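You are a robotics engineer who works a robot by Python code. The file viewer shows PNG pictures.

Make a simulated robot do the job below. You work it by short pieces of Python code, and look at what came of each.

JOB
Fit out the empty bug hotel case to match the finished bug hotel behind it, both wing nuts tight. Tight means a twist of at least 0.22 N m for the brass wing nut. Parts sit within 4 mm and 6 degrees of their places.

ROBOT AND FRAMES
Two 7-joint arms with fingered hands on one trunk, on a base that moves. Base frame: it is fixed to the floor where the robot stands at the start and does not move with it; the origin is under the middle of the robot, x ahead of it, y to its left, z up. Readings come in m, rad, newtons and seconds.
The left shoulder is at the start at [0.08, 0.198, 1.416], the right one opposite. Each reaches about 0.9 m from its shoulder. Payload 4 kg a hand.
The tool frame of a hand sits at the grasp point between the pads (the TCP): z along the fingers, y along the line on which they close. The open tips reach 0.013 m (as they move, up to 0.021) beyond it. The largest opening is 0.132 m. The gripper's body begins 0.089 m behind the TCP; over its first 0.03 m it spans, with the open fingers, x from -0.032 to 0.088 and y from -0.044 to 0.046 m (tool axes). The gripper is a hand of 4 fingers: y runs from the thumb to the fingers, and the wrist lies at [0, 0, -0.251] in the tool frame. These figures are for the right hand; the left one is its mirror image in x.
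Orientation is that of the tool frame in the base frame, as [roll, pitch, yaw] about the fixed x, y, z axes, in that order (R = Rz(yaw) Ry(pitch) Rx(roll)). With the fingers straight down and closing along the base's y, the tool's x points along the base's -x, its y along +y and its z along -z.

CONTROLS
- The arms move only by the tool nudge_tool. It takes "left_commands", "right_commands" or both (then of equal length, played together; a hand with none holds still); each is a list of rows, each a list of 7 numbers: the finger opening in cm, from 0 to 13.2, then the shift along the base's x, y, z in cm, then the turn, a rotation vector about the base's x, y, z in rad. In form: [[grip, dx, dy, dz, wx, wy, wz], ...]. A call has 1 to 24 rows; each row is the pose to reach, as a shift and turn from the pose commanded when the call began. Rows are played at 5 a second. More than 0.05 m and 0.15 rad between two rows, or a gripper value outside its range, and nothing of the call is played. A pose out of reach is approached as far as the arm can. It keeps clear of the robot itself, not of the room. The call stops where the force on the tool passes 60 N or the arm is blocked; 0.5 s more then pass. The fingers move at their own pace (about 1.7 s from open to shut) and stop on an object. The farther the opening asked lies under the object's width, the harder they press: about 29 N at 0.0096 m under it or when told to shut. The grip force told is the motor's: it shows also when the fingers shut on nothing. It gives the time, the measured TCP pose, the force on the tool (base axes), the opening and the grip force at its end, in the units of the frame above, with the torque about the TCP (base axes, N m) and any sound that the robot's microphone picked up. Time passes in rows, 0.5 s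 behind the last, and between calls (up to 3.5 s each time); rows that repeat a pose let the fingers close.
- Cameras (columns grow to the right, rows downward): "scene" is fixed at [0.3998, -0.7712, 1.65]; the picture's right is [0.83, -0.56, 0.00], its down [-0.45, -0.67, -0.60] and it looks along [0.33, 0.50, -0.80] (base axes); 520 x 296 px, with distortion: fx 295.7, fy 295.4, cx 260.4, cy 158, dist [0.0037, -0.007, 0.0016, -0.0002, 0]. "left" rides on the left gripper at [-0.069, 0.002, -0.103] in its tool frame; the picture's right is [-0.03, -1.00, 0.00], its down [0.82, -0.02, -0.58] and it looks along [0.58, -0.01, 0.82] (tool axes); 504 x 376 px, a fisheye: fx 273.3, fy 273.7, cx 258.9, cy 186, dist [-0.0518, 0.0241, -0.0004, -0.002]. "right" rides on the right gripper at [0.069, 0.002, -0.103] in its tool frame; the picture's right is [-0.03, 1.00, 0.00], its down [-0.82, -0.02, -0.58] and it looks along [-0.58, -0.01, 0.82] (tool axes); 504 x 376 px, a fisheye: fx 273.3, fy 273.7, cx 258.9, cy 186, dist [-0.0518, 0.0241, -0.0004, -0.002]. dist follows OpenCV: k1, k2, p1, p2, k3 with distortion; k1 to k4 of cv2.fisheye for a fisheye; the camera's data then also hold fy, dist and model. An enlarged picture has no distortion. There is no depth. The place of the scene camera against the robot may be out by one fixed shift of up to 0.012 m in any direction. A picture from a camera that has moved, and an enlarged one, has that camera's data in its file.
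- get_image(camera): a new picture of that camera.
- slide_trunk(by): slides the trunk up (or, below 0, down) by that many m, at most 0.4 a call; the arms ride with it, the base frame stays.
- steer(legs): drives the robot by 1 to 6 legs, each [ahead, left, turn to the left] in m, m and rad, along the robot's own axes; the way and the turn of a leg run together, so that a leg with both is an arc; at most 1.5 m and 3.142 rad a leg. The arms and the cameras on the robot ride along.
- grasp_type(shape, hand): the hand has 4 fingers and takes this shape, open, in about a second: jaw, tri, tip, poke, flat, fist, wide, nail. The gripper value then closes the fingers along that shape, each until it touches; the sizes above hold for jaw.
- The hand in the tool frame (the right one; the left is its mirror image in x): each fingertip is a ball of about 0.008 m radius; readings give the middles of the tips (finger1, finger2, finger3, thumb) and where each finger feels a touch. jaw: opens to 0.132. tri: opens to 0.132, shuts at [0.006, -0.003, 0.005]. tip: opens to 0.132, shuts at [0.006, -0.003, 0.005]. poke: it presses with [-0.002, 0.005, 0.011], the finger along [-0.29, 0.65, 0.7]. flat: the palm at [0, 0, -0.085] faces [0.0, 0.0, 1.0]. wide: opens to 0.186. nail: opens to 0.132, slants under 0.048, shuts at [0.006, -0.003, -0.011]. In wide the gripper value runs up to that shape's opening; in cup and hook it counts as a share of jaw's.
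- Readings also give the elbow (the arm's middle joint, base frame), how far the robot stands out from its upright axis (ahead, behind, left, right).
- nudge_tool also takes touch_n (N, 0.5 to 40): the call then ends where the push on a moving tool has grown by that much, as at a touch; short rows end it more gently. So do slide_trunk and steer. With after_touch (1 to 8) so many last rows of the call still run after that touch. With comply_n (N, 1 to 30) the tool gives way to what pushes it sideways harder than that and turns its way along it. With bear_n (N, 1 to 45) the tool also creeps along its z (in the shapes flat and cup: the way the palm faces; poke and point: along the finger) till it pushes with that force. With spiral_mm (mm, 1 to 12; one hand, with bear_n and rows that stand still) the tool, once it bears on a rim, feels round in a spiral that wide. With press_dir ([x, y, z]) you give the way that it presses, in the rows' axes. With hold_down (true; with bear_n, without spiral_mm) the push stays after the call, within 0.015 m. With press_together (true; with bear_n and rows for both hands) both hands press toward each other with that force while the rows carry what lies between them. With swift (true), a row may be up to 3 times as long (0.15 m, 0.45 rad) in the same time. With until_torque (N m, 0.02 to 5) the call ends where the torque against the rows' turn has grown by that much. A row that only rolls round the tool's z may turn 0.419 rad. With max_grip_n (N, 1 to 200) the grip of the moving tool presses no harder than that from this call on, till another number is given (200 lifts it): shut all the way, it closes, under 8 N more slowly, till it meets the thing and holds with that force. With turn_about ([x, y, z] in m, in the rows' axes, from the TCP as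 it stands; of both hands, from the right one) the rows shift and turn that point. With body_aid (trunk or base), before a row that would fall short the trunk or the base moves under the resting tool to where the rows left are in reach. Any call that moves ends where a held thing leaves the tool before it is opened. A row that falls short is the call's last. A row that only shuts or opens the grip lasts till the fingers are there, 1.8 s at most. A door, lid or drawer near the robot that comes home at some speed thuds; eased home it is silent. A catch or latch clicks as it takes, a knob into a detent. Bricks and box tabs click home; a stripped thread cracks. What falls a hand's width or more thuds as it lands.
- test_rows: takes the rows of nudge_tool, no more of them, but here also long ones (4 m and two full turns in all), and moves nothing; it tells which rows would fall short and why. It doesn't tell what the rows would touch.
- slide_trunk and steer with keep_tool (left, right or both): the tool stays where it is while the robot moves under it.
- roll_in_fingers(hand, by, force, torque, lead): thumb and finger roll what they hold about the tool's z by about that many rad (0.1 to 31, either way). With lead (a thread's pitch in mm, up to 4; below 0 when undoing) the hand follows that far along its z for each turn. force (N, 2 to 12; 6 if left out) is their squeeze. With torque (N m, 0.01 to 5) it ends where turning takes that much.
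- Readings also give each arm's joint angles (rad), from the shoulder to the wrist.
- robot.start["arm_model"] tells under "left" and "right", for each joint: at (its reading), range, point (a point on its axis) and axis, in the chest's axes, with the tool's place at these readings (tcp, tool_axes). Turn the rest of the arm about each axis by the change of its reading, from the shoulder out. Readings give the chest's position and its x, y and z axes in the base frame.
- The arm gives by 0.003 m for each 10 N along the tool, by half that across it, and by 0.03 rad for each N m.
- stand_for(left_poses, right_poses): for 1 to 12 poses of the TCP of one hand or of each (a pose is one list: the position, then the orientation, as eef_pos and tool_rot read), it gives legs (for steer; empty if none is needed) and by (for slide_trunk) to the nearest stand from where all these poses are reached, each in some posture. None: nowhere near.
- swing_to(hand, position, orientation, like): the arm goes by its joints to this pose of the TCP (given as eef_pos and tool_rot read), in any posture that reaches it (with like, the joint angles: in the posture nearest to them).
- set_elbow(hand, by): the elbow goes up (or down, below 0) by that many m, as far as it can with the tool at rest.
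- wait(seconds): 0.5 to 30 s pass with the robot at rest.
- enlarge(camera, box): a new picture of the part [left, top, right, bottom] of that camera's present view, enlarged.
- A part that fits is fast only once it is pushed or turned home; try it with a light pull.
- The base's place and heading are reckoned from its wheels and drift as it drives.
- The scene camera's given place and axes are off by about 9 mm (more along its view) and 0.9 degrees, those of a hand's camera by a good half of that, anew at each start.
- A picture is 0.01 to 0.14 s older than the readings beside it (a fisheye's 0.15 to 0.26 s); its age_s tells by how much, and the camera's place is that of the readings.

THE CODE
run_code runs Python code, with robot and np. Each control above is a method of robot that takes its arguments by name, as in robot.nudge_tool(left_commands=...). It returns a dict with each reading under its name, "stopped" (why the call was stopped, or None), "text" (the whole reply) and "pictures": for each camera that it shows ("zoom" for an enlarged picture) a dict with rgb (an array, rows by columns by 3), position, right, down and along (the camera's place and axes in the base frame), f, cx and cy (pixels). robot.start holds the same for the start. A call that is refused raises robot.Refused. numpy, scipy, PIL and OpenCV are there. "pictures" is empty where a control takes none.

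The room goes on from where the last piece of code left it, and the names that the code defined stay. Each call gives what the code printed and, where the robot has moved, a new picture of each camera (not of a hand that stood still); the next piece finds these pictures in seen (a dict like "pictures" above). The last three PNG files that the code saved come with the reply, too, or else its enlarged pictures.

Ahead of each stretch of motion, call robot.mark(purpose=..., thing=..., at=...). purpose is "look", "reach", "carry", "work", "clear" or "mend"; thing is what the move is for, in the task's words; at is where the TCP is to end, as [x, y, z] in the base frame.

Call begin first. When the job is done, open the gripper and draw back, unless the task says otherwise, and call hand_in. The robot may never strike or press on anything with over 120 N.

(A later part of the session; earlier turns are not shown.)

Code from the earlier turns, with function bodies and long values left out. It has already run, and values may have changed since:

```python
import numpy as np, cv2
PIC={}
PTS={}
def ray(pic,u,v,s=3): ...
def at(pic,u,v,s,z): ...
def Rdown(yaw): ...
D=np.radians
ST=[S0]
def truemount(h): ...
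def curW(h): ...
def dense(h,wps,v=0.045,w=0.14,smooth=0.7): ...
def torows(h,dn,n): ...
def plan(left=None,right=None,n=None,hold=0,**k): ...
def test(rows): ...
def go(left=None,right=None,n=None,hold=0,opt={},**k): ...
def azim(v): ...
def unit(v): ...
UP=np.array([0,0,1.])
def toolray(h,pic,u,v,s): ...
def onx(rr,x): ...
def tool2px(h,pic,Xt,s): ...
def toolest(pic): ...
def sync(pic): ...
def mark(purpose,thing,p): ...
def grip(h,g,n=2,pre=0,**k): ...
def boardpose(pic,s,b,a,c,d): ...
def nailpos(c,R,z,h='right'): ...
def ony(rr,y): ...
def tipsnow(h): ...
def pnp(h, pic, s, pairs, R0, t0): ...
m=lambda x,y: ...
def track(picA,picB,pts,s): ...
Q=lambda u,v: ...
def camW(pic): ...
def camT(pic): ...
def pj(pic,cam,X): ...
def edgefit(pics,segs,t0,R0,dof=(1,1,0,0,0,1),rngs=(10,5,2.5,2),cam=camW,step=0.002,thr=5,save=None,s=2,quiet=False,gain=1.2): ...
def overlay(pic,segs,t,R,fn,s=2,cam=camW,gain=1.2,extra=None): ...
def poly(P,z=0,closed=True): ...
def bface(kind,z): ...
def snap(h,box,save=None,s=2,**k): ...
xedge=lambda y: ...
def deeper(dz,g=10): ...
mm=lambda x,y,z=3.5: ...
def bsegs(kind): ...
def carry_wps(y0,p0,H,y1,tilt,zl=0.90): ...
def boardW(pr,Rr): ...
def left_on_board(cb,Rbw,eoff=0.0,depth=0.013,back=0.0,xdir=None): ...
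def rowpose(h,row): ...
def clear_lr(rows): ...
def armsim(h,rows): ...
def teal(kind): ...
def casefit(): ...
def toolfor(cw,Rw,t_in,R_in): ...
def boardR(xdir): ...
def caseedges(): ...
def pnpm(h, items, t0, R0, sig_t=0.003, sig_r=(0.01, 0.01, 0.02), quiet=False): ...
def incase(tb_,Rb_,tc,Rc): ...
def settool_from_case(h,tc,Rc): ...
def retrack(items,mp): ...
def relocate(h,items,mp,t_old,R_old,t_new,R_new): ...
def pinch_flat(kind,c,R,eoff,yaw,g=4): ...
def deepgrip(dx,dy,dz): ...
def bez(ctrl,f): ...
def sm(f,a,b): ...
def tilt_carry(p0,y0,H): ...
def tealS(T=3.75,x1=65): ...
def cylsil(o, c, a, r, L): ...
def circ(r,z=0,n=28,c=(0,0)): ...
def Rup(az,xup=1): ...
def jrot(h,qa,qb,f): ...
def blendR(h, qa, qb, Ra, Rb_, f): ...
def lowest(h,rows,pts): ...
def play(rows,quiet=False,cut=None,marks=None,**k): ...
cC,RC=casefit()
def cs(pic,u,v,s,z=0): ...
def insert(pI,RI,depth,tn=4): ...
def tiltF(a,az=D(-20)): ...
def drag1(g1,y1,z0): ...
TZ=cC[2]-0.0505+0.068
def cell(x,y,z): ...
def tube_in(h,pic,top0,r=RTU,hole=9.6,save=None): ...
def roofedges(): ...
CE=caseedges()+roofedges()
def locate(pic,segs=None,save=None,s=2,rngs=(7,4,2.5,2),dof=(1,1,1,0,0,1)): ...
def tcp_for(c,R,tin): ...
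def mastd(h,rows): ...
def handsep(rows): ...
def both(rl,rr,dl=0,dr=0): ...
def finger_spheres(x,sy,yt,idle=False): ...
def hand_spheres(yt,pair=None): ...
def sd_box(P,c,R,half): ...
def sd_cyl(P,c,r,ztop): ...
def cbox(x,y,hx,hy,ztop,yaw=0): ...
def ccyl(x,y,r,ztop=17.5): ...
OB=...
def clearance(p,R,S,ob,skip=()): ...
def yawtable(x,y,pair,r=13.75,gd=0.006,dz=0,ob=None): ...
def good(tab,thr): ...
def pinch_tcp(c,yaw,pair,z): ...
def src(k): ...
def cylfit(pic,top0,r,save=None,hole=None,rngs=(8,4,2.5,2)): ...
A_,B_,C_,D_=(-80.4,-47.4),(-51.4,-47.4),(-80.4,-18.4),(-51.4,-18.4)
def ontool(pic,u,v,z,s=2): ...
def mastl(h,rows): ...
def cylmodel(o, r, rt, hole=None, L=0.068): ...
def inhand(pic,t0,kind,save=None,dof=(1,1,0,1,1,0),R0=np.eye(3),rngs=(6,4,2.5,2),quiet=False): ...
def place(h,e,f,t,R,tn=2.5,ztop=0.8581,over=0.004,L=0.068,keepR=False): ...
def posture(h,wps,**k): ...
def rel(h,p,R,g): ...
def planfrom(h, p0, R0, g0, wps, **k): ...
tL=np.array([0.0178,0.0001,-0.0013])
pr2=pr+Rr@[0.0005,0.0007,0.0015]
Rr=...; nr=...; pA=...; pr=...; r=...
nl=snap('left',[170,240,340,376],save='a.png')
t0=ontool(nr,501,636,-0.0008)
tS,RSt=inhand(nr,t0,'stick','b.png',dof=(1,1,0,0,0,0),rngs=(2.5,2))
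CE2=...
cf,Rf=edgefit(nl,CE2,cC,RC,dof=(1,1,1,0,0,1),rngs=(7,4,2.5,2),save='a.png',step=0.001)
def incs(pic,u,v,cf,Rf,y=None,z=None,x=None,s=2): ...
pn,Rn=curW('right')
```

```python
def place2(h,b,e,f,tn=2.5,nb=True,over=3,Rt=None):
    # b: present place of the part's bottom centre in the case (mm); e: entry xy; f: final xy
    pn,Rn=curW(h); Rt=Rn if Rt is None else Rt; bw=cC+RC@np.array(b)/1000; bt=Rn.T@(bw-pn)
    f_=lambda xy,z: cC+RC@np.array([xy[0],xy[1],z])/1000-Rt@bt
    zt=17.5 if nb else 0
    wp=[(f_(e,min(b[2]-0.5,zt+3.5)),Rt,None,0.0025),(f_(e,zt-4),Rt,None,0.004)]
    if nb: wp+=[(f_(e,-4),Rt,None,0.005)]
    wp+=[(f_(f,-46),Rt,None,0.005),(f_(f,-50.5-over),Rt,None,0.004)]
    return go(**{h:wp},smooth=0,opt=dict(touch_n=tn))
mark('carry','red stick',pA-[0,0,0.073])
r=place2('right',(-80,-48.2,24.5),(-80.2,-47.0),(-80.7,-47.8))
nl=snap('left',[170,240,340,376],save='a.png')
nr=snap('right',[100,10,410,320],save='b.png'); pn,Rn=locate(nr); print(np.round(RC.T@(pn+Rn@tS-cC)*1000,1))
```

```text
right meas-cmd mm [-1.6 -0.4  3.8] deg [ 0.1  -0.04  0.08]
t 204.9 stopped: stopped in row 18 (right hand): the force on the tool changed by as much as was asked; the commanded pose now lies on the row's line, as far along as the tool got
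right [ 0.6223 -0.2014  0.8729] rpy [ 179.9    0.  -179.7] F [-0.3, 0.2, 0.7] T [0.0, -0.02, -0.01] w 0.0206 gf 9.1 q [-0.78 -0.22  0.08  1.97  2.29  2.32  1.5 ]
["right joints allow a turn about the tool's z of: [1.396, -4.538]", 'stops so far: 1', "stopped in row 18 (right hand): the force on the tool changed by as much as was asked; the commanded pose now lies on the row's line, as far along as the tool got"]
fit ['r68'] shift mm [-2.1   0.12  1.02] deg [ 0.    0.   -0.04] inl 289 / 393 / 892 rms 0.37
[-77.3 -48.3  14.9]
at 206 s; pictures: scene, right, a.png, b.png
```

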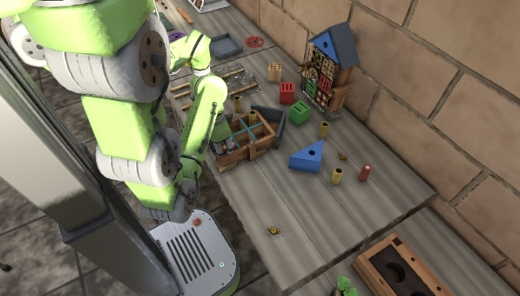

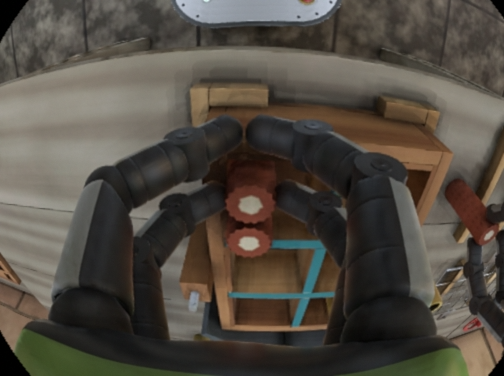

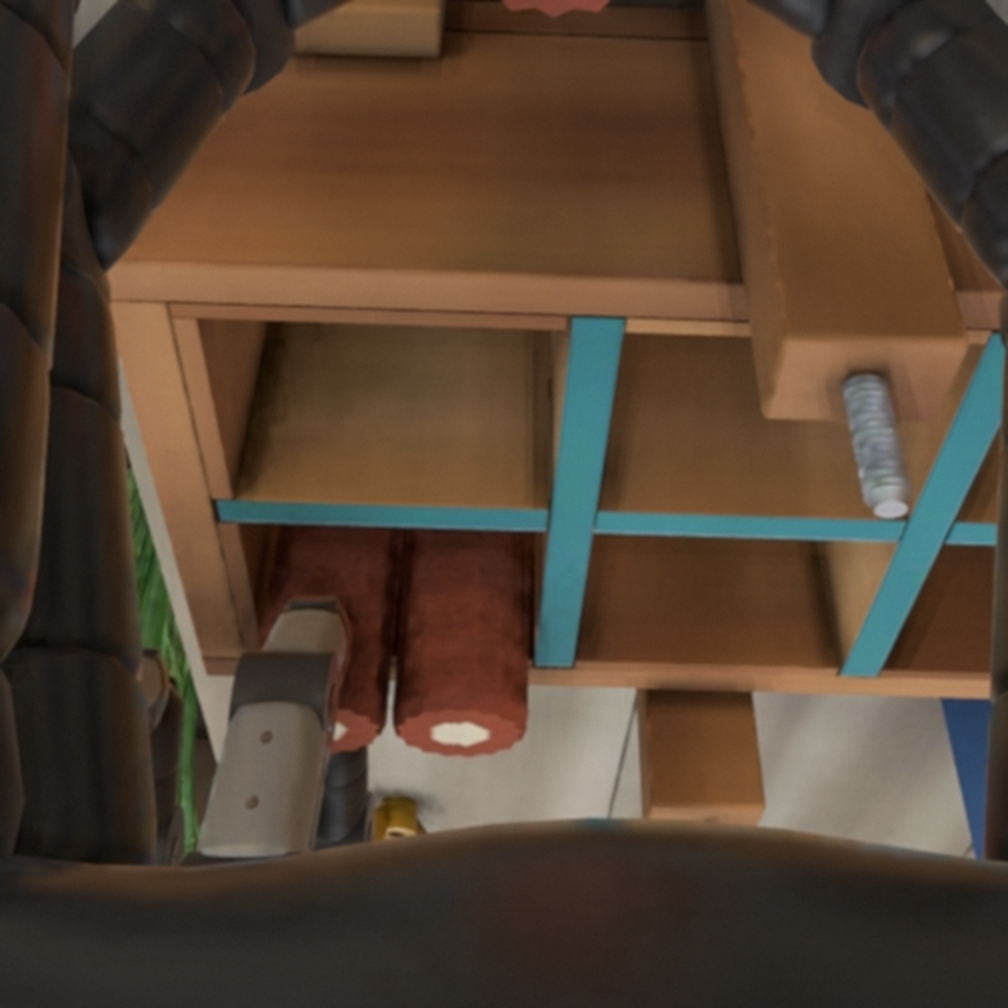

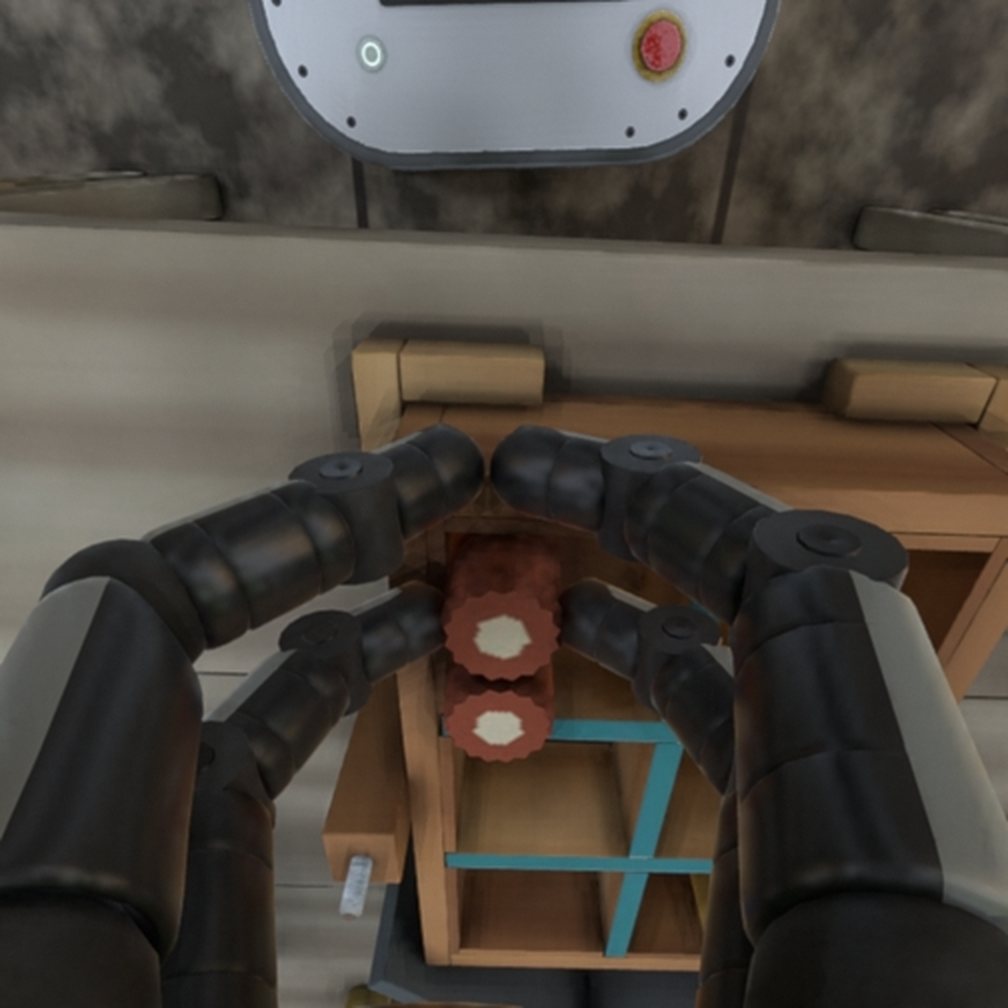

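```python
OB['sA']=ccyl(-80.4,-47.6,13.3)
print('C',good(yawtable(*C_,1,13.3),1.5))
for nm,xy in (('t(51,47)',(51.4,47.4)),):
    for pr in(1,-1): print(nm,pr,good(yawtable(*xy,pr),1.5))
OBt=dict(OB); OBt['t1']=ccyl(51.4,47.4,13.75)
for pr in(1,-1): print('t(80,18)',pr,{k:round(v,1) for k,v in yawtable(80.4,18.4,pr,ob=OBt).items() if v>1.5})
pn,Rn=curW('right')
pG,RG=pinch_tcp(PTS['tube4'],D(85),-1,0.8675)
ph=pG+[0,0,0.04]
rr=[rel('right',pn,Rn,3.6)]*3+planfrom('right',pn,Rn,3.6,[(pn+[0,0,0.012],Rn,3.6,0.008),(pn+[0,0,0.042],Rn,3.6,0.02),(np.array([0.68,-0.30,0.93]),Rdown(D(25)),3.8,0.045),(ph+[-0.02,0.01,0.015],RG,4.2,0.045),(ph,RG,4.2,0.015)],smooth=0.6)
pl,Rl=curW('left'); RCc=Rdown(D(88)); pC=cell(*C_,TZ+0.006+0.068)-RCc@tL
rl=plan(left=[(pl+[0,0,0.01],Rl,1.0,0.008),(pl+[0,0,0.07],Rl,1.0,0.02),(pl+[-0.015,-0.03,0.09],Rl,1.0,0.025),(pC+[0.003,0.025,0.007],RCc,1.0,0.025),(pC,RCc,1.0,0.015)],smooth=0.6)['left']
rows=both(rl,rr,dl=5); print(len(rl),len(rr),test(rows)); print(handsep(rows)); print(mastl('right',rows['right']),mastl('left',rows['left']))
```

```text
C [[75, 125]]
t(51,47) 1 [[-165, -145], [140, 160]]
t(51,47) -1 [[-40, -20], [15, 35]]
t(80,18) 1 {-105: np.float64(2.7), -100: np.float64(4.9), -95: np.float64(7.1), -90: np.float64(7.9), -85: np.float64(6.1), -80: np.float64(4.4), -75: np.float64(2.9), -70: np.float64(1.9), -65: np.float64(1.5), -60: np.float64(1.5), -55: np.float64(1.5)}
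t(80,18) -1 {75: np.float64(2.7), 80: np.float64(4.9), 85: np.float64(7.1), 90: np.float64(7.9), 95: np.float64(6.1), 100: np.float64(4.4), 105: np.float64(2.9), 110: np.float64(1.9), 115: np.float64(1.5), 120: np.float64(1.5), 125: np.float64(1.5)}
14 20 every row is in reach
left fingertips at the last pose, as now bent (base frame): [[0.638, -0.139, 0.951], [0.624, -0.174, 0.947], [0.661, -0.176, 0.946], [0.655, -0.139, 0.95]]
right fingertips at the last pose, as now bent (base frame): [[0.885, -0.514, 0.908], [0.876, -0.477, 0.903], [0.914, -0.481, 0.904], [0.901, -0.516, 0.907]]
[228, 228, 228, 228, 229, 229, 237, 261, 291, 315, 329, 337, 345, 356, 368, 384, 402, 414, 421, 425]
[0.126, 0.126, 0.126, 0.126, 0.126, 0.127, 0.126, 0.124, 0.122, 0.124, 0.135, 0.151, 0.172, 0.195, 0.22, 0.246, 0.273, 0.292, 0.302, 0.306] [0.098, 0.098, 0.098, 0.098, 0.098, 0.097, 0.097, 0.098, 0.098, 0.098, 0.094, 0.092, 0.095, 0.1, 0.105, 0.111, 0.116, 0.119, 0.12, 0.12]
at 208 s; pictures: scene
```

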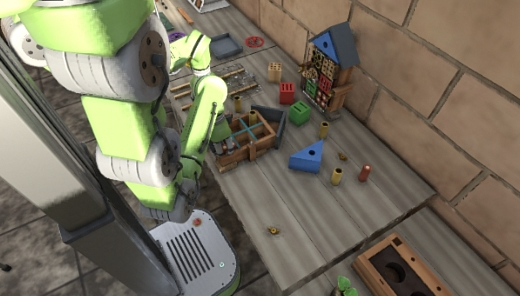

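```python
mark('carry','red stick',pC-[0,0,0.074]); r=play(rows)
nl=snap('left',[110,20,420,330],save='a.png'); print(locate(nl,CE2,save='b.png'))
nr=snap('right',[150,60,370,280],save='c.png')
```

```text
left meas-cmd mm [ 0.9 -2.4  2.9] deg [-0.11  0.1  -0.32]
right meas-cmd mm [-2.1 -1.8  1.3] deg [ 0.37  0.23 -0.18]
t 212.7 stopped: None
left [ 0.6445 -0.1568  0.9512] rpy [179.9  -0.1 -92.2] F [0.4, -0.8, 0.3] T [0.01, 0.01, 0.0] w 0.0204 gf 9.2 q [-0.6  -0.74  1.02  1.62  2.21  2.43 -0.37]
right [ 0.8937 -0.4986  0.9088] rpy [179.7   0.3 -95.1] F [0.3, -0.3, 0.2] T [0.01, 0.01, 0.01] w 0.0408 gf 0.1 q [ 0.21  0.28  0.34  1.14  2.37  2.2  -0.9 ]
["left joints allow a turn about the tool's z of: [2.793, -3.665]", "right joints allow a turn about the tool's z of: [3.84, -2.094]", 'stops so far: 1']
fit ['l69'] shift mm [-1.25  0.6   1.78] deg [0.   0.   0.05] inl 472 / 600 / 1300 rms 0.51
(array([ 0.6421, -0.1568,  0.9493]), array([[-0.0414, -0.9991, -0.0013],
       [-0.9991,  0.0415, -0.0012],
       [ 0.0013,  0.0013, -1.    ]]))
at 214 s; pictures: scene, right, left, a.png, b.png, c.png
```

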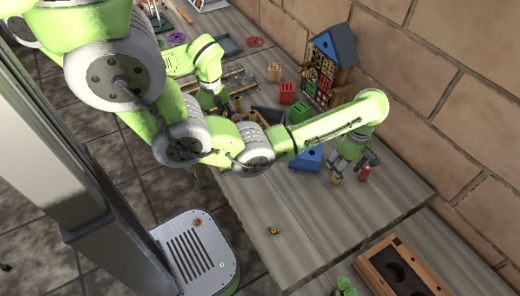

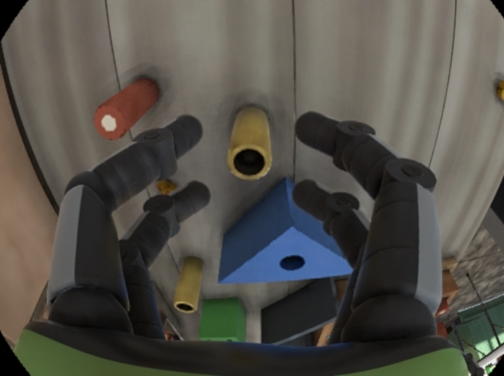

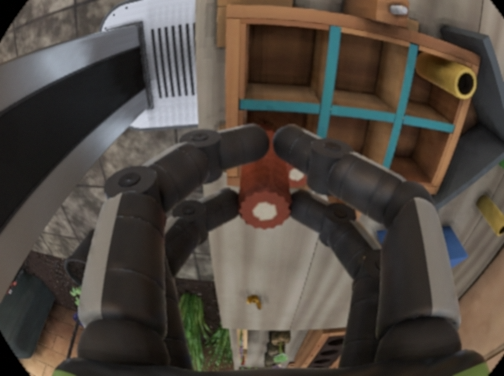

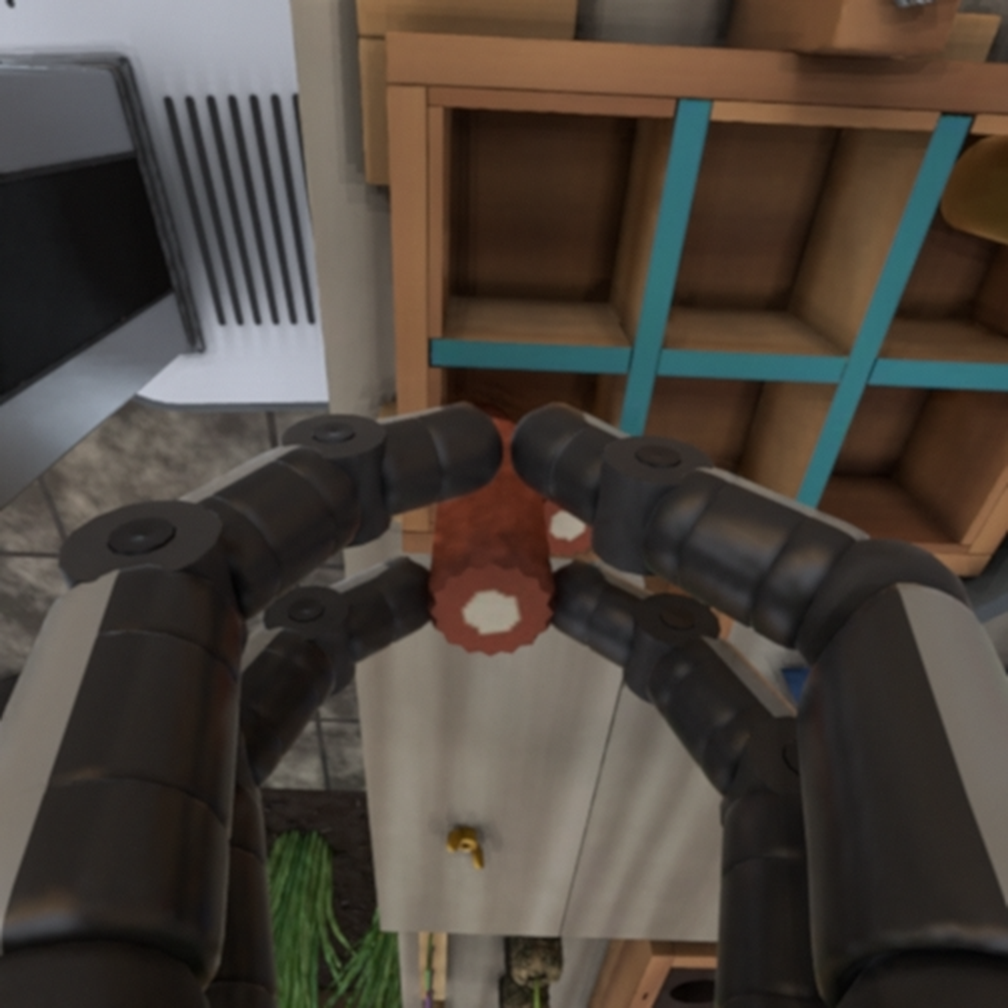

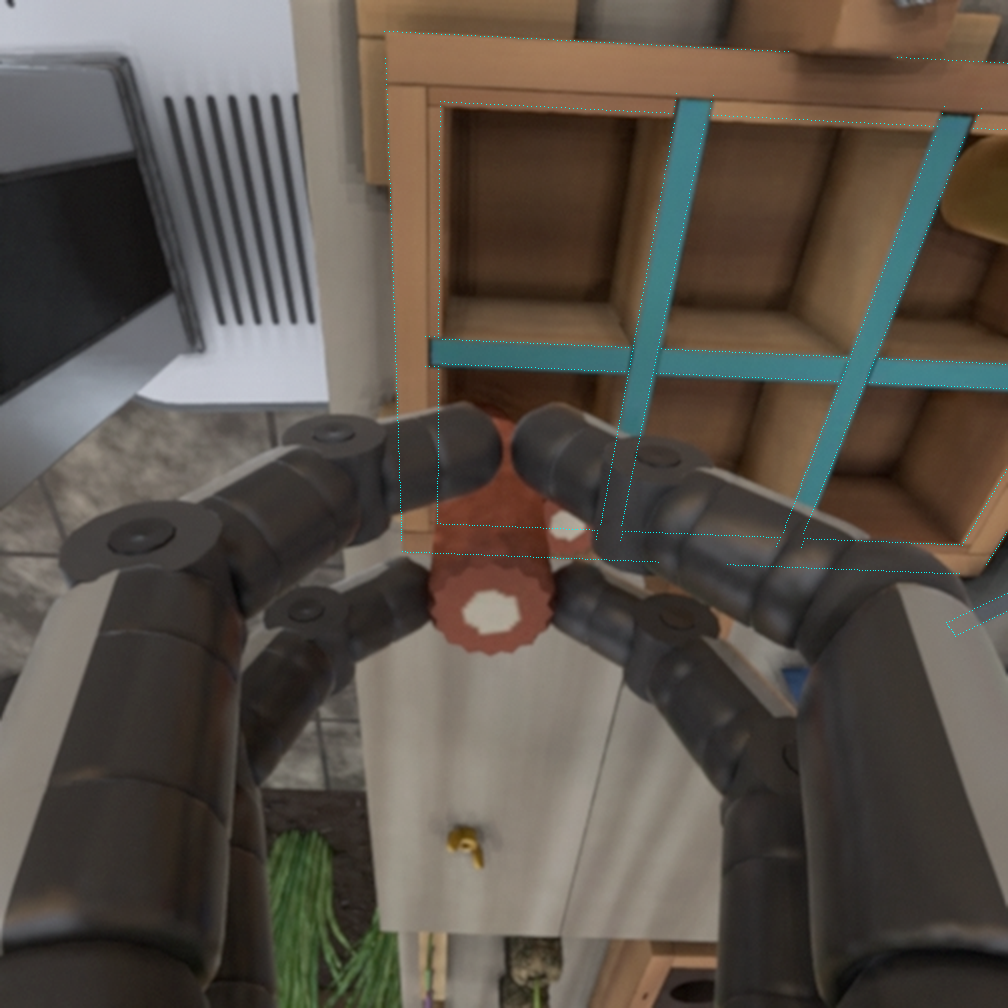

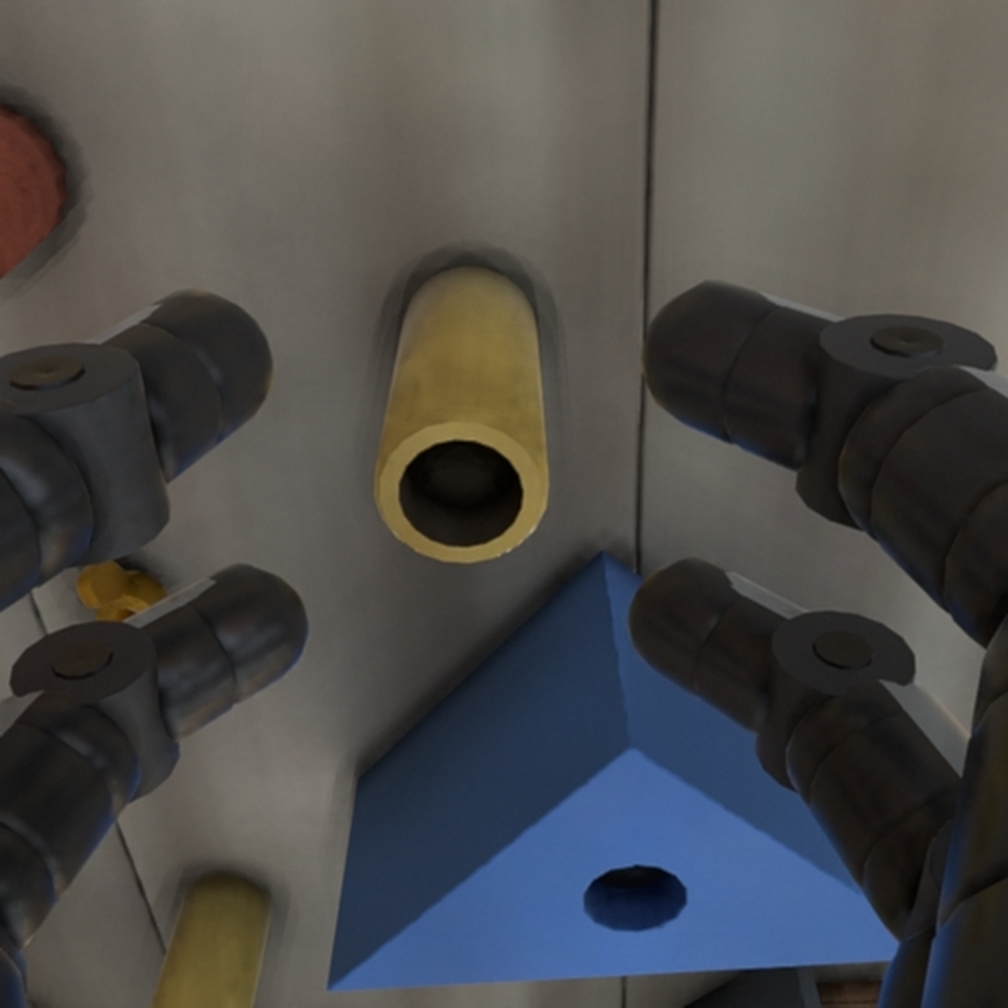

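```python
def ontoolx(pic,u,v,x,s=2):
    o,d=toolray(PIC[pic]['cam'],pic,u,v,s); return o+d*(x-o[0])/d[0]
t0=ontoolx(nl,491,611,0.018); print(t0, ontool(nl,505,418,t0[2]+0.068))
print(ST[0]['left_touch'])
pn,Rn=curW('left'); print(np.round(RC.T@(pn+Rn@(t0+[0,0,0.068])-cC)*1000,1))
cf,Rf=edgefit(nl,CE2,cC,RC,dof=(1,1,1,0,0,1),rngs=(7,4,2.5,2),step=0.001); print('B',incs(nl,567,525,cf,Rf,z=17.5))
n2=snap('left',[225,110,315,235],save='a.png')
t4=cylfit(nr,at(nr,461,492,2,0.8685),0.01375,'b.png',hole=9.6,rngs=(3,2)); print(t4,PTS['tube4'])
print(inhand(nr,ontool(nr,461,492,0.040),'tube',dof=(1,1,1,0,0,0),rngs=(3,2)))
```

```text
[ 0.018   0.0001 -0.0015] [ 0.0057 -0.0039  0.0665]
[None, [0.0194, 0.0139, 0.0042], [0.0184, -0.0131, 0.0051], None]
[-78.6 -21.8  24.8]
fit ['l69'] shift mm [-1.25  0.6   1.78] deg [0.   0.   0.06] inl 942 / 1211 / 2618 rms 0.51
B [-52.  -48.9  17.5]
fit ['r70'] shift mm [ 0.02 -0.18  0.  ] deg [0. 0. 0.] inl 189 / 207 / 260 rms 0.6
[ 0.8926 -0.4789  0.8685] [ 0.8933 -0.4786  0.8682]
fit ['r70'] shift mm [ 0.04 -0.   -0.06] deg [0. 0. 0.] inl 182 / 200 / 276 rms 0.37
top [-17.2  -2.   36. ] bottom [-17.2  -2.  104. ]
(array([-0.0172, -0.002 ,  0.036 ]), array([[1., 0., 0.],
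       [0., 1., 0.],
       [0., 0., 1.]]))
at 216 s; pictures: a.png, b.png
```

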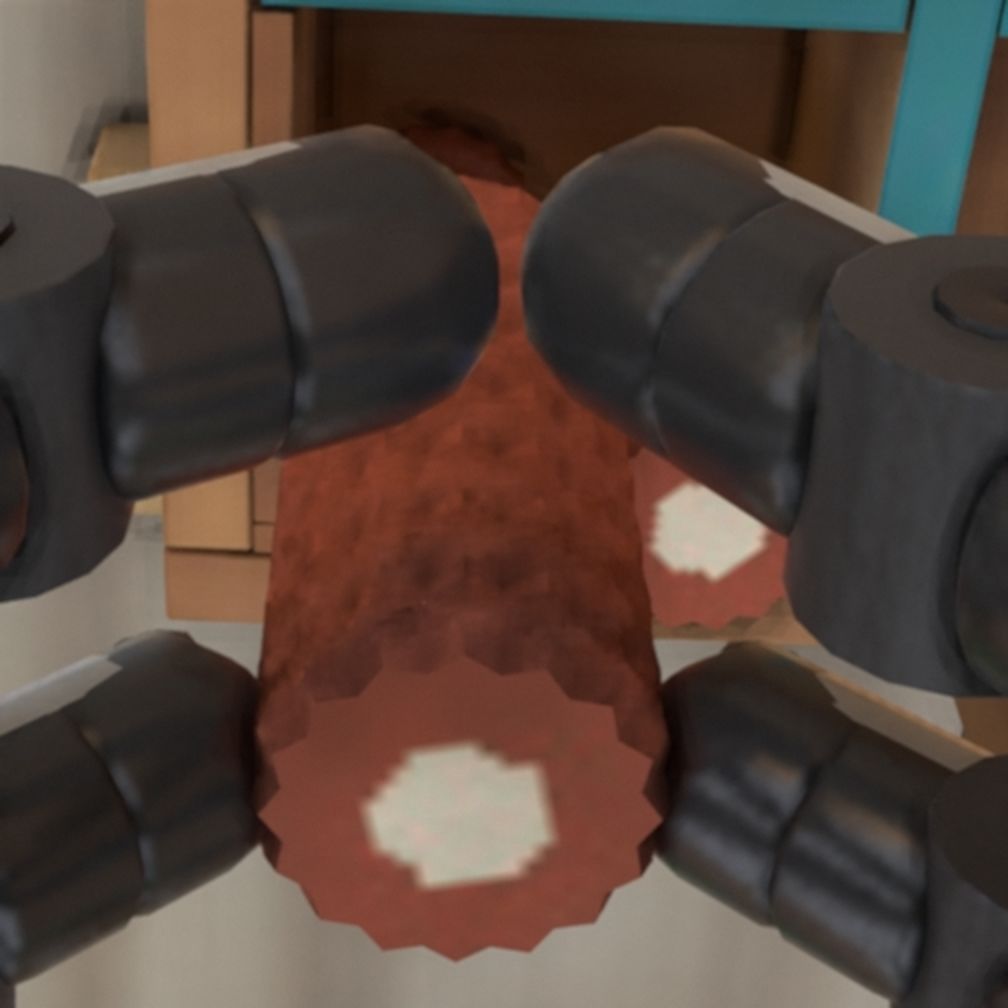

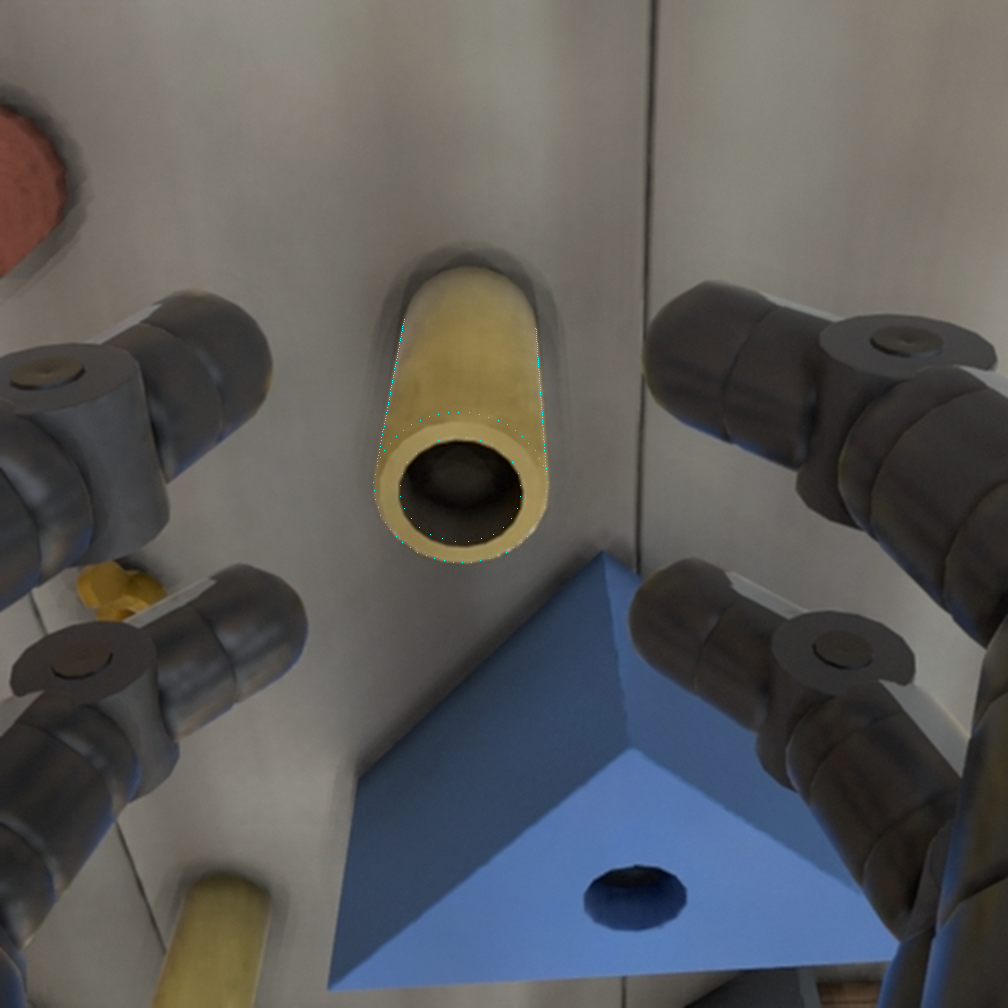

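```python
tL=t0; PTS['tube4']=t4
mark('carry','red stick',pC-[0,0,0.076])
r=place2('left',(-78.6,-21.8,24.8),(-80.0,-19.2),(-80.8,-18.0))
nl=snap('left',[110,20,420,330],save='a.png'); pn,Rn=locate(nl,CE2); print(np.round(RC.T@(pn+Rn@tL-cC)*1000,1))
```

```text
left meas-cmd mm [-0.7  0.2  2.2] deg [-0.04  0.02  0.06]
t 220.6 stopped: stopped in row 18 (left hand): the force on the tool changed by as much as was asked; the commanded pose now lies on the row's line, as far along as the tool got
left [ 0.6427 -0.1535  0.8732] rpy [179.9  -0.1 -92.2] F [-0.9, 1.0, 1.7] T [0.0, -0.01, -0.01] w 0.0207 gf 9.5 q [-0.6  -0.63  0.75  1.59  2.42  2.12 -0.17]
["left joints allow a turn about the tool's z of: [2.967, -3.142]", 'stops so far: 1', "stopped in row 18 (left hand): the force on the tool changed by as much as was asked; the commanded pose now lies on the row's line, as far along as the tool got"]
fit ['l72'] shift mm [-0.36  1.14  1.37] deg [0.   0.   0.08] inl 251 / 332 / 1300 rms 0.45
[-80.6 -18.7  15.7]
at 221 s; pictures: scene, left, a.png
```

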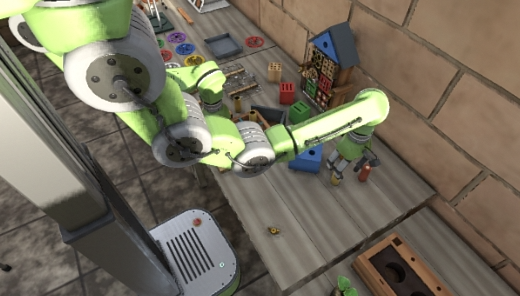

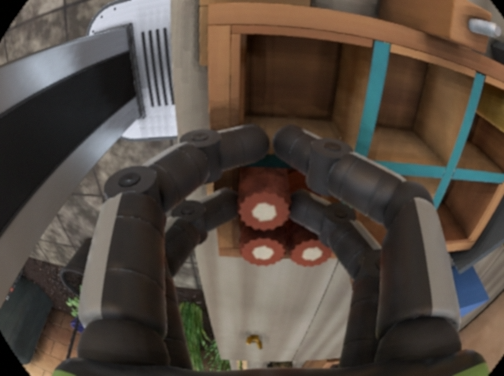

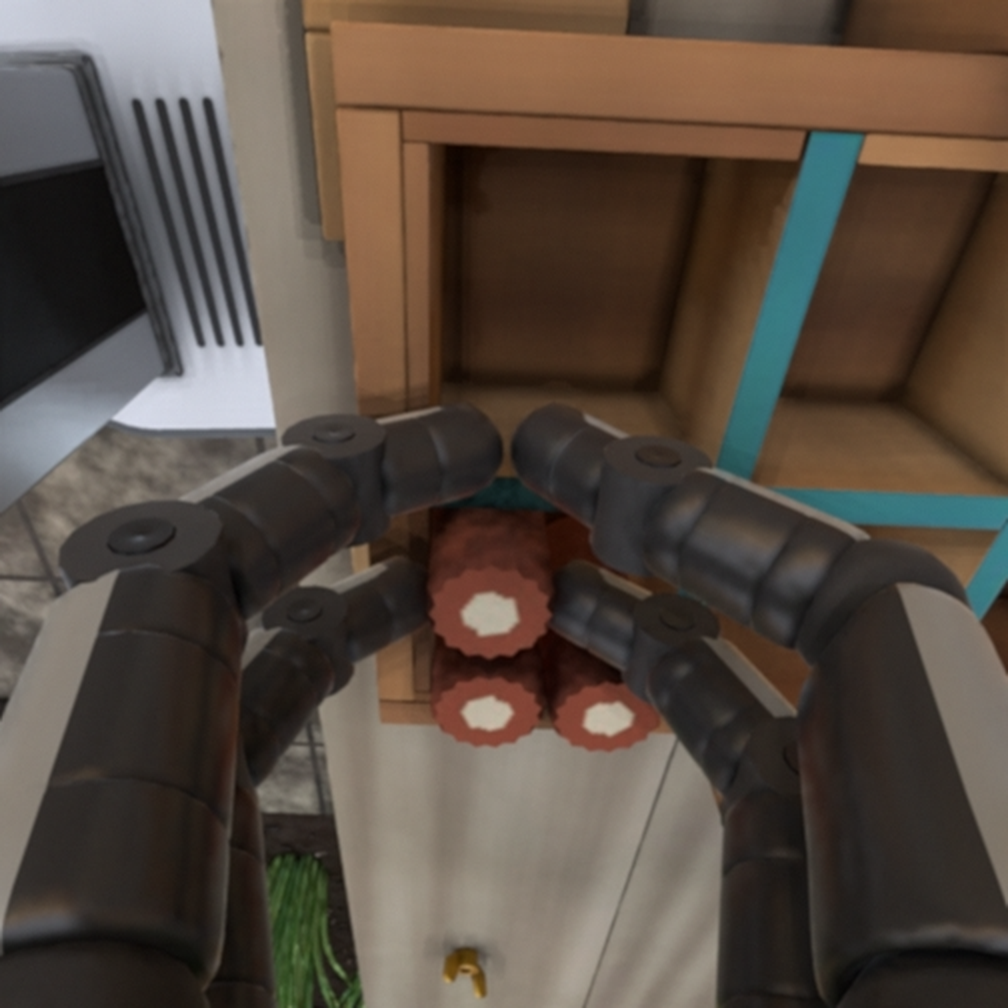

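```python
OB['sC']=ccyl(-80.6,-18.4,13.3)
print({k:round(v,1) for k,v in yawtable(51.4,47.4,-1).items() if v>1})
sync('r70')
pn,Rn=curW('left'); YT1=25
pGL,RGL=pinch_tcp(PTS['tube1'],D(YT1),-1,0.8675); ph=pGL+[0,0,0.03]
rl=[rel('left',pn,Rn,3.6)]*3+planfrom('left',pn,Rn,3.6,[(pn+[0,0,0.012],Rn,3.6,0.008),(pn+[0,0,0.05],Rn,3.6,0.02),(np.array([0.70,-0.07,0.94]),Rdown(D(62)),3.8,0.04),(ph+[-0.005,-0.005,0.025],RGL,4.2,0.04),(ph,RGL,4.2,0.015),(pGL,RGL,4.2,0.008)],smooth=0.6)
pG,RG=pinch_tcp(t4,D(85),-1,0.8675)
rr=plan(right=[(pG+[0,0,0.015],RG,3.8,0.008),(pG,RG,3.8,0.006)],smooth=0.4)['right']
rows=both(rl,rr,dr=6); print(len(rl),len(rr),test(rows)); print(min(handsep(rows)),mastl('left',rows['left']))
def pathclear(h,rows,ob=None,pair=None,skip=()):
    out=[]
    for x in rows:
        p,R=rowpose(h,x); d,k=clearance(p,R,hand_spheres(x[0]/200+0.008,pair),ob or OB,skip); out.append((int(d*1000),k))
    return out
print(pathclear('left',rows['left']))
```

```text
{-40: np.float64(1.5), -35: np.float64(1.5), -30: np.float64(1.6), -25: np.float64(2.3), -20: np.float64(3.5), -15: np.float64(1.4), 15: np.float64(1.6), 20: np.float64(1.5), 25: np.float64(1.5), 30: np.float64(1.5), 35: np.float64(1.5)}
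sync right est-meas [-0.5  0.7 -0.4] [-0.06  0.01  0.02]
22 7 every row is in reach
left fingertips at the last pose, as now bent (base frame): [[0.801, 0.001, 0.869], [0.763, -0.003, 0.865], [0.779, -0.037, 0.865], [0.808, -0.014, 0.868]]
right fingertips at the last pose, as now bent (base frame): [[0.865, -0.512, 0.863], [0.868, -0.476, 0.863], [0.926, -0.481, 0.863], [0.922, -0.517, 0.862]]
424 [0.118, 0.118, 0.118, 0.118, 0.118, 0.118, 0.118, 0.116, 0.115, 0.117, 0.123, 0.133, 0.146, 0.159, 0.173, 0.181, 0.184, 0.185, 0.185, 0.185, 0.186, 0.186]
[(-1, 'rim'), (-1, 'rim'), (-1, 'rim'), (1, 'rim'), (5, 'sC'), (12, 'sB'), (26, 'sC'), (35, 'sC'), (37, 'studL'), (25, 'studL'), (28, 'studL'), (27, 'studL'), (25, 'studL'), (30, 'studL'), (40, 'studL'), (41, 'postL'), (39, 'roofL'), (34, 'roofL'), (31, 'roofL'), (28, 'roofL'), (25, 'roofL'), (23, 'roofL')]
at 223 s; pictures: scene
```

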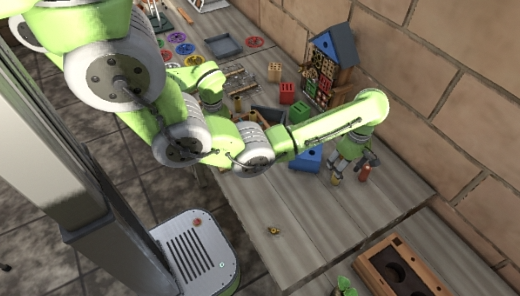

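```python
for i in(1,2): rows['left'][i]=list(rows['left'][i]); rows['left'][i][3]+=0.12
mark('reach','yellow tube',pGL); r=play(rows)
nl=snap('left',[150,30,370,250],save='a.png'); nr=snap('right',[150,90,370,310],save='b.png')
```

```text
left meas-cmd mm [-2.6  1.   1.9] deg [-0.03 -0.14  0.23]
right meas-cmd mm [-1.6 -0.3  0.5] deg [ 0.11 -0.1  -0.19]
t 228.6 stopped: None
left [ 0.7864 -0.0133  0.8694] rpy [-179.9    0.1 -154.6] F [-0.4, 0.4, -0.1] T [0.0, 0.02, -0.01] w 0.0404 gf 0.1 q [-0.02 -0.39  0.94  1.09  2.48  2.01 -1.77]
right [ 0.8936 -0.4974  0.868 ] rpy [-179.9    0.1  -95.1] F [-0.4, 0.0, -0.4] T [0.06, 0.03, 0.0] w 0.0381 gf 0.0 q [ 0.21  0.32  0.24  1.09  2.47  2.02 -0.79]
["left joints allow a turn about the tool's z of: [1.222, -4.887]", "right joints allow a turn about the tool's z of: [3.665, -2.269]", 'stops so far: 1']
at 229 s; pictures: scene, right, left, a.png, b.png
```

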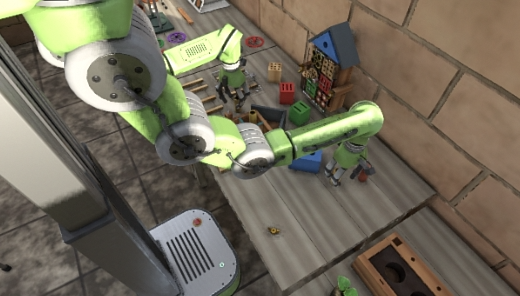

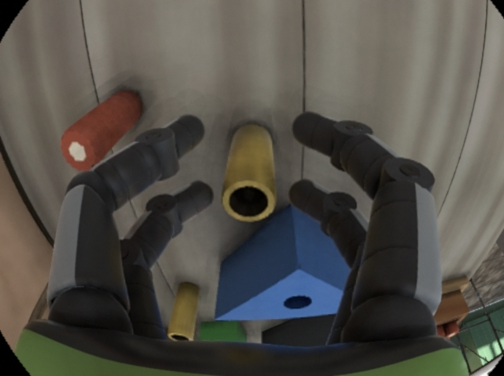

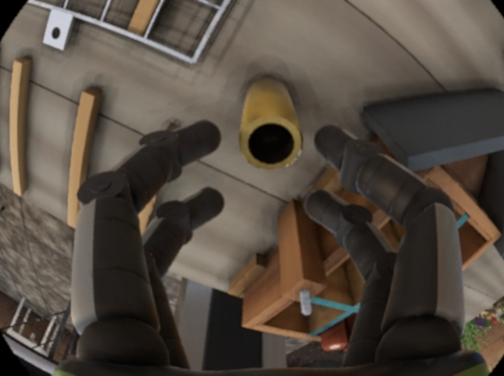

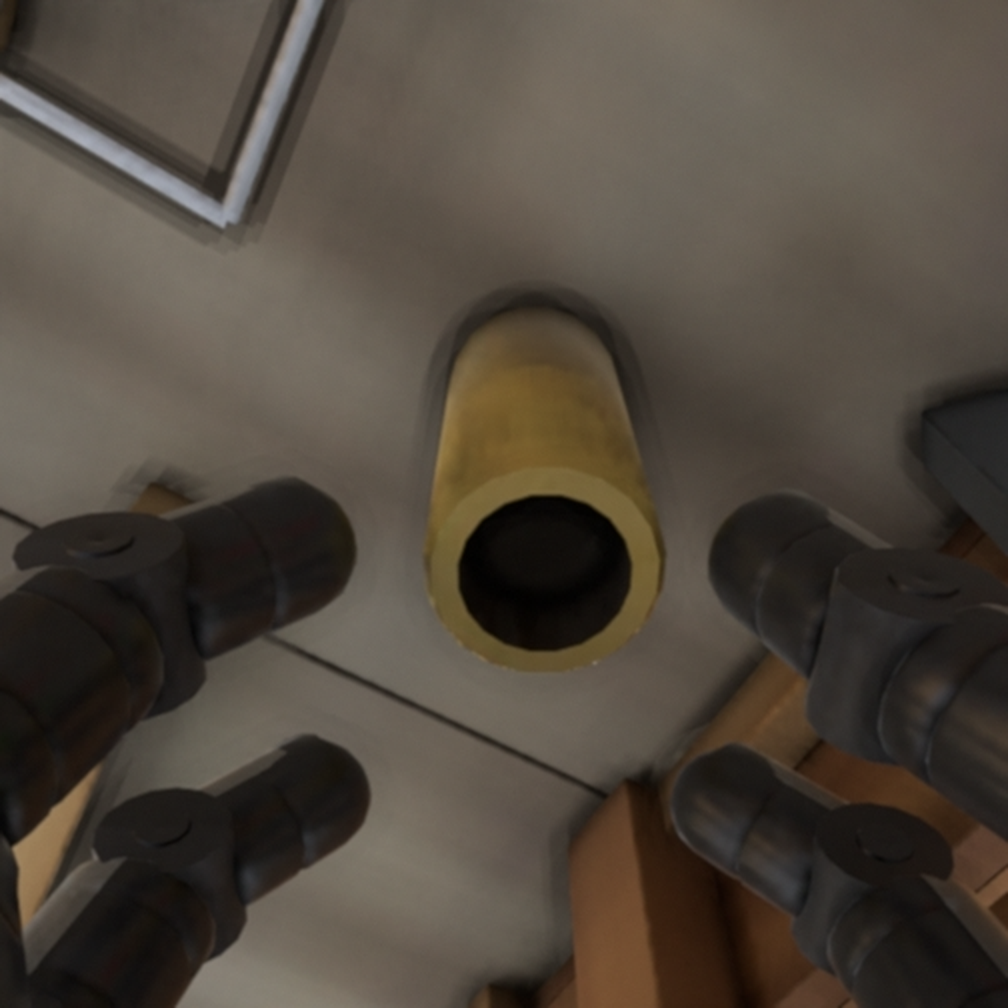

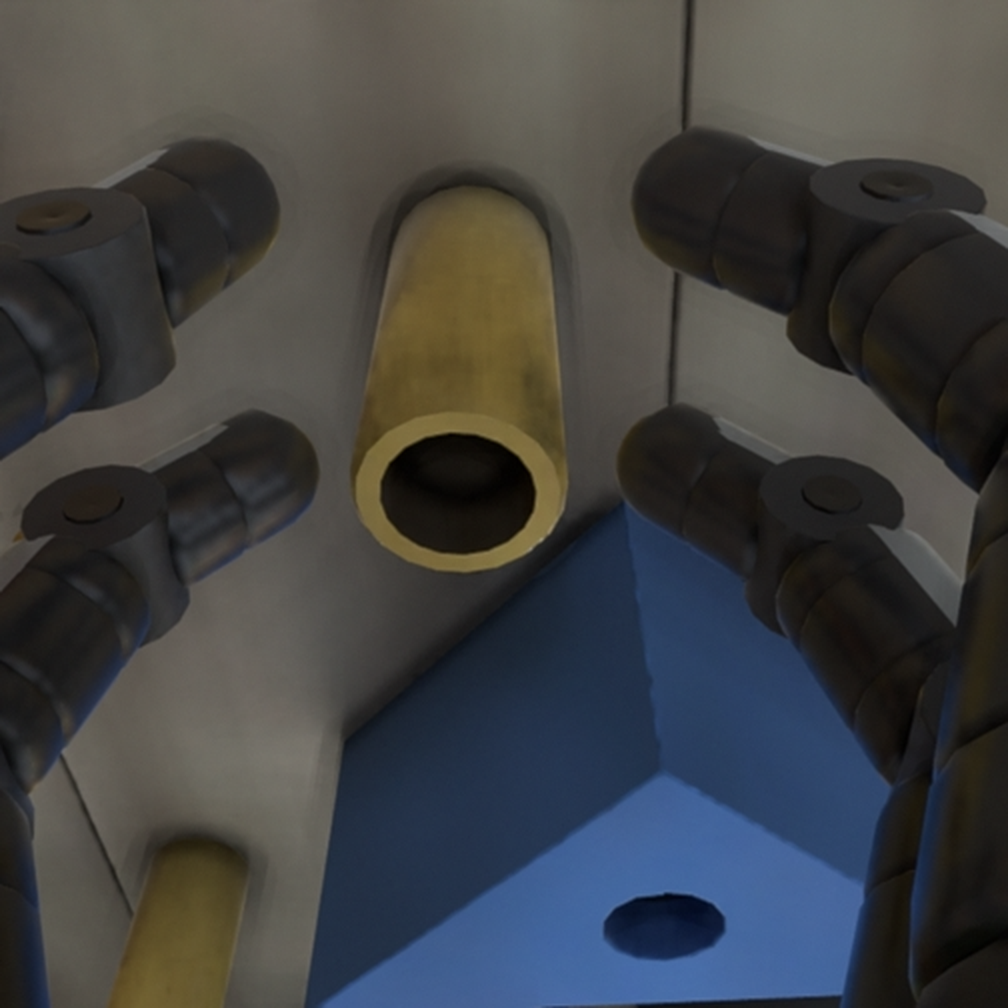

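```python
def cylmodel(o,r,rt,hole=None,L=0.068):
    sg=cylsil(o,np.array([0,0,L/2]),UP,r,L-0.016); sg=[(np.array(a)+[0,0,L/2],np.array(b)+[0,0,L/2]) for a,b in sg]
    a0=np.arctan2(o[1],o[0]); ts=a0+np.linspace(-1.0,1.0,13); pts=np.c_[rt*np.cos(ts),rt*np.sin(ts),ts*0+L]; sg+=list(zip(pts[:-1],pts[1:]))
    sg+=circ(rt*1000)+(circ(hole) if hole else [])
    return sg
CYL=dict(stick=(0.0133,0.0124,None),tube=(0.01375,0.0128,9.7))
def inhand(pic,t0,kind,save=None,dof=(1,1,0,1,1,0),R0=np.eye(3),rngs=(3,2),quiet=False):
    h=PIC[pic]['cam']; o=truemount(h)[0]; t=np.array(t0,float); R=R0
    r,rt,hole=CYL[kind]
    for k in range(2):
        t,R=edgefit(pic,cylmodel(R.T@(o-t),r,rt,hole),t,R,dof=dof,rngs=rngs if k==0 else (2,1.5),cam=camT,save=save if k else None,step=0.001,quiet=quiet or k==0)
    if not quiet: print('top',np.round(t*1000,1),'bottom',np.round((t+R[:,2]*0.068)*1000,1))
    return t,R
tL,_=inhand(nl,ontool(nl,545,571,0.0),'tube','a.png',dof=(1,1,1,0,0,0))
tS,_=inhand(nr,ontool(nr,457,492,-0.001),'tube','b.png',dof=(1,1,1,0,0,0))
print(ST[0]['left_fingertips'],ST[0]['right_fingertips'])
```

```text
fit ['l73'] shift mm [-0. -0.  0.] deg [0. 0. 0.] inl 231 / 238 / 240 rms 0.36
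top [-17.3  -1.3  -0.1] bottom [-17.3  -1.3  67.9]
fit ['r74'] shift mm [ 0. -0. -0.] deg [0. 0. 0.] inl 230 / 238 / 240 rms 0.29
top [-16.7  -0.8  -2.9] bottom [-16.7  -0.8  65.1]
[[-0.0178, 0.0281, 0.0045], [0.0183, 0.0291, 0.0044], [0.0174, -0.0271, 0.0061], [-0.0178, -0.028, 0.0049]] [[0.0183, 0.0273, 0.0046], [-0.0182, 0.0271, 0.0047], [-0.0179, -0.0263, 0.0038], [0.0181, -0.0288, 0.0051]]
at 229 s; pictures: a.png, b.png
```

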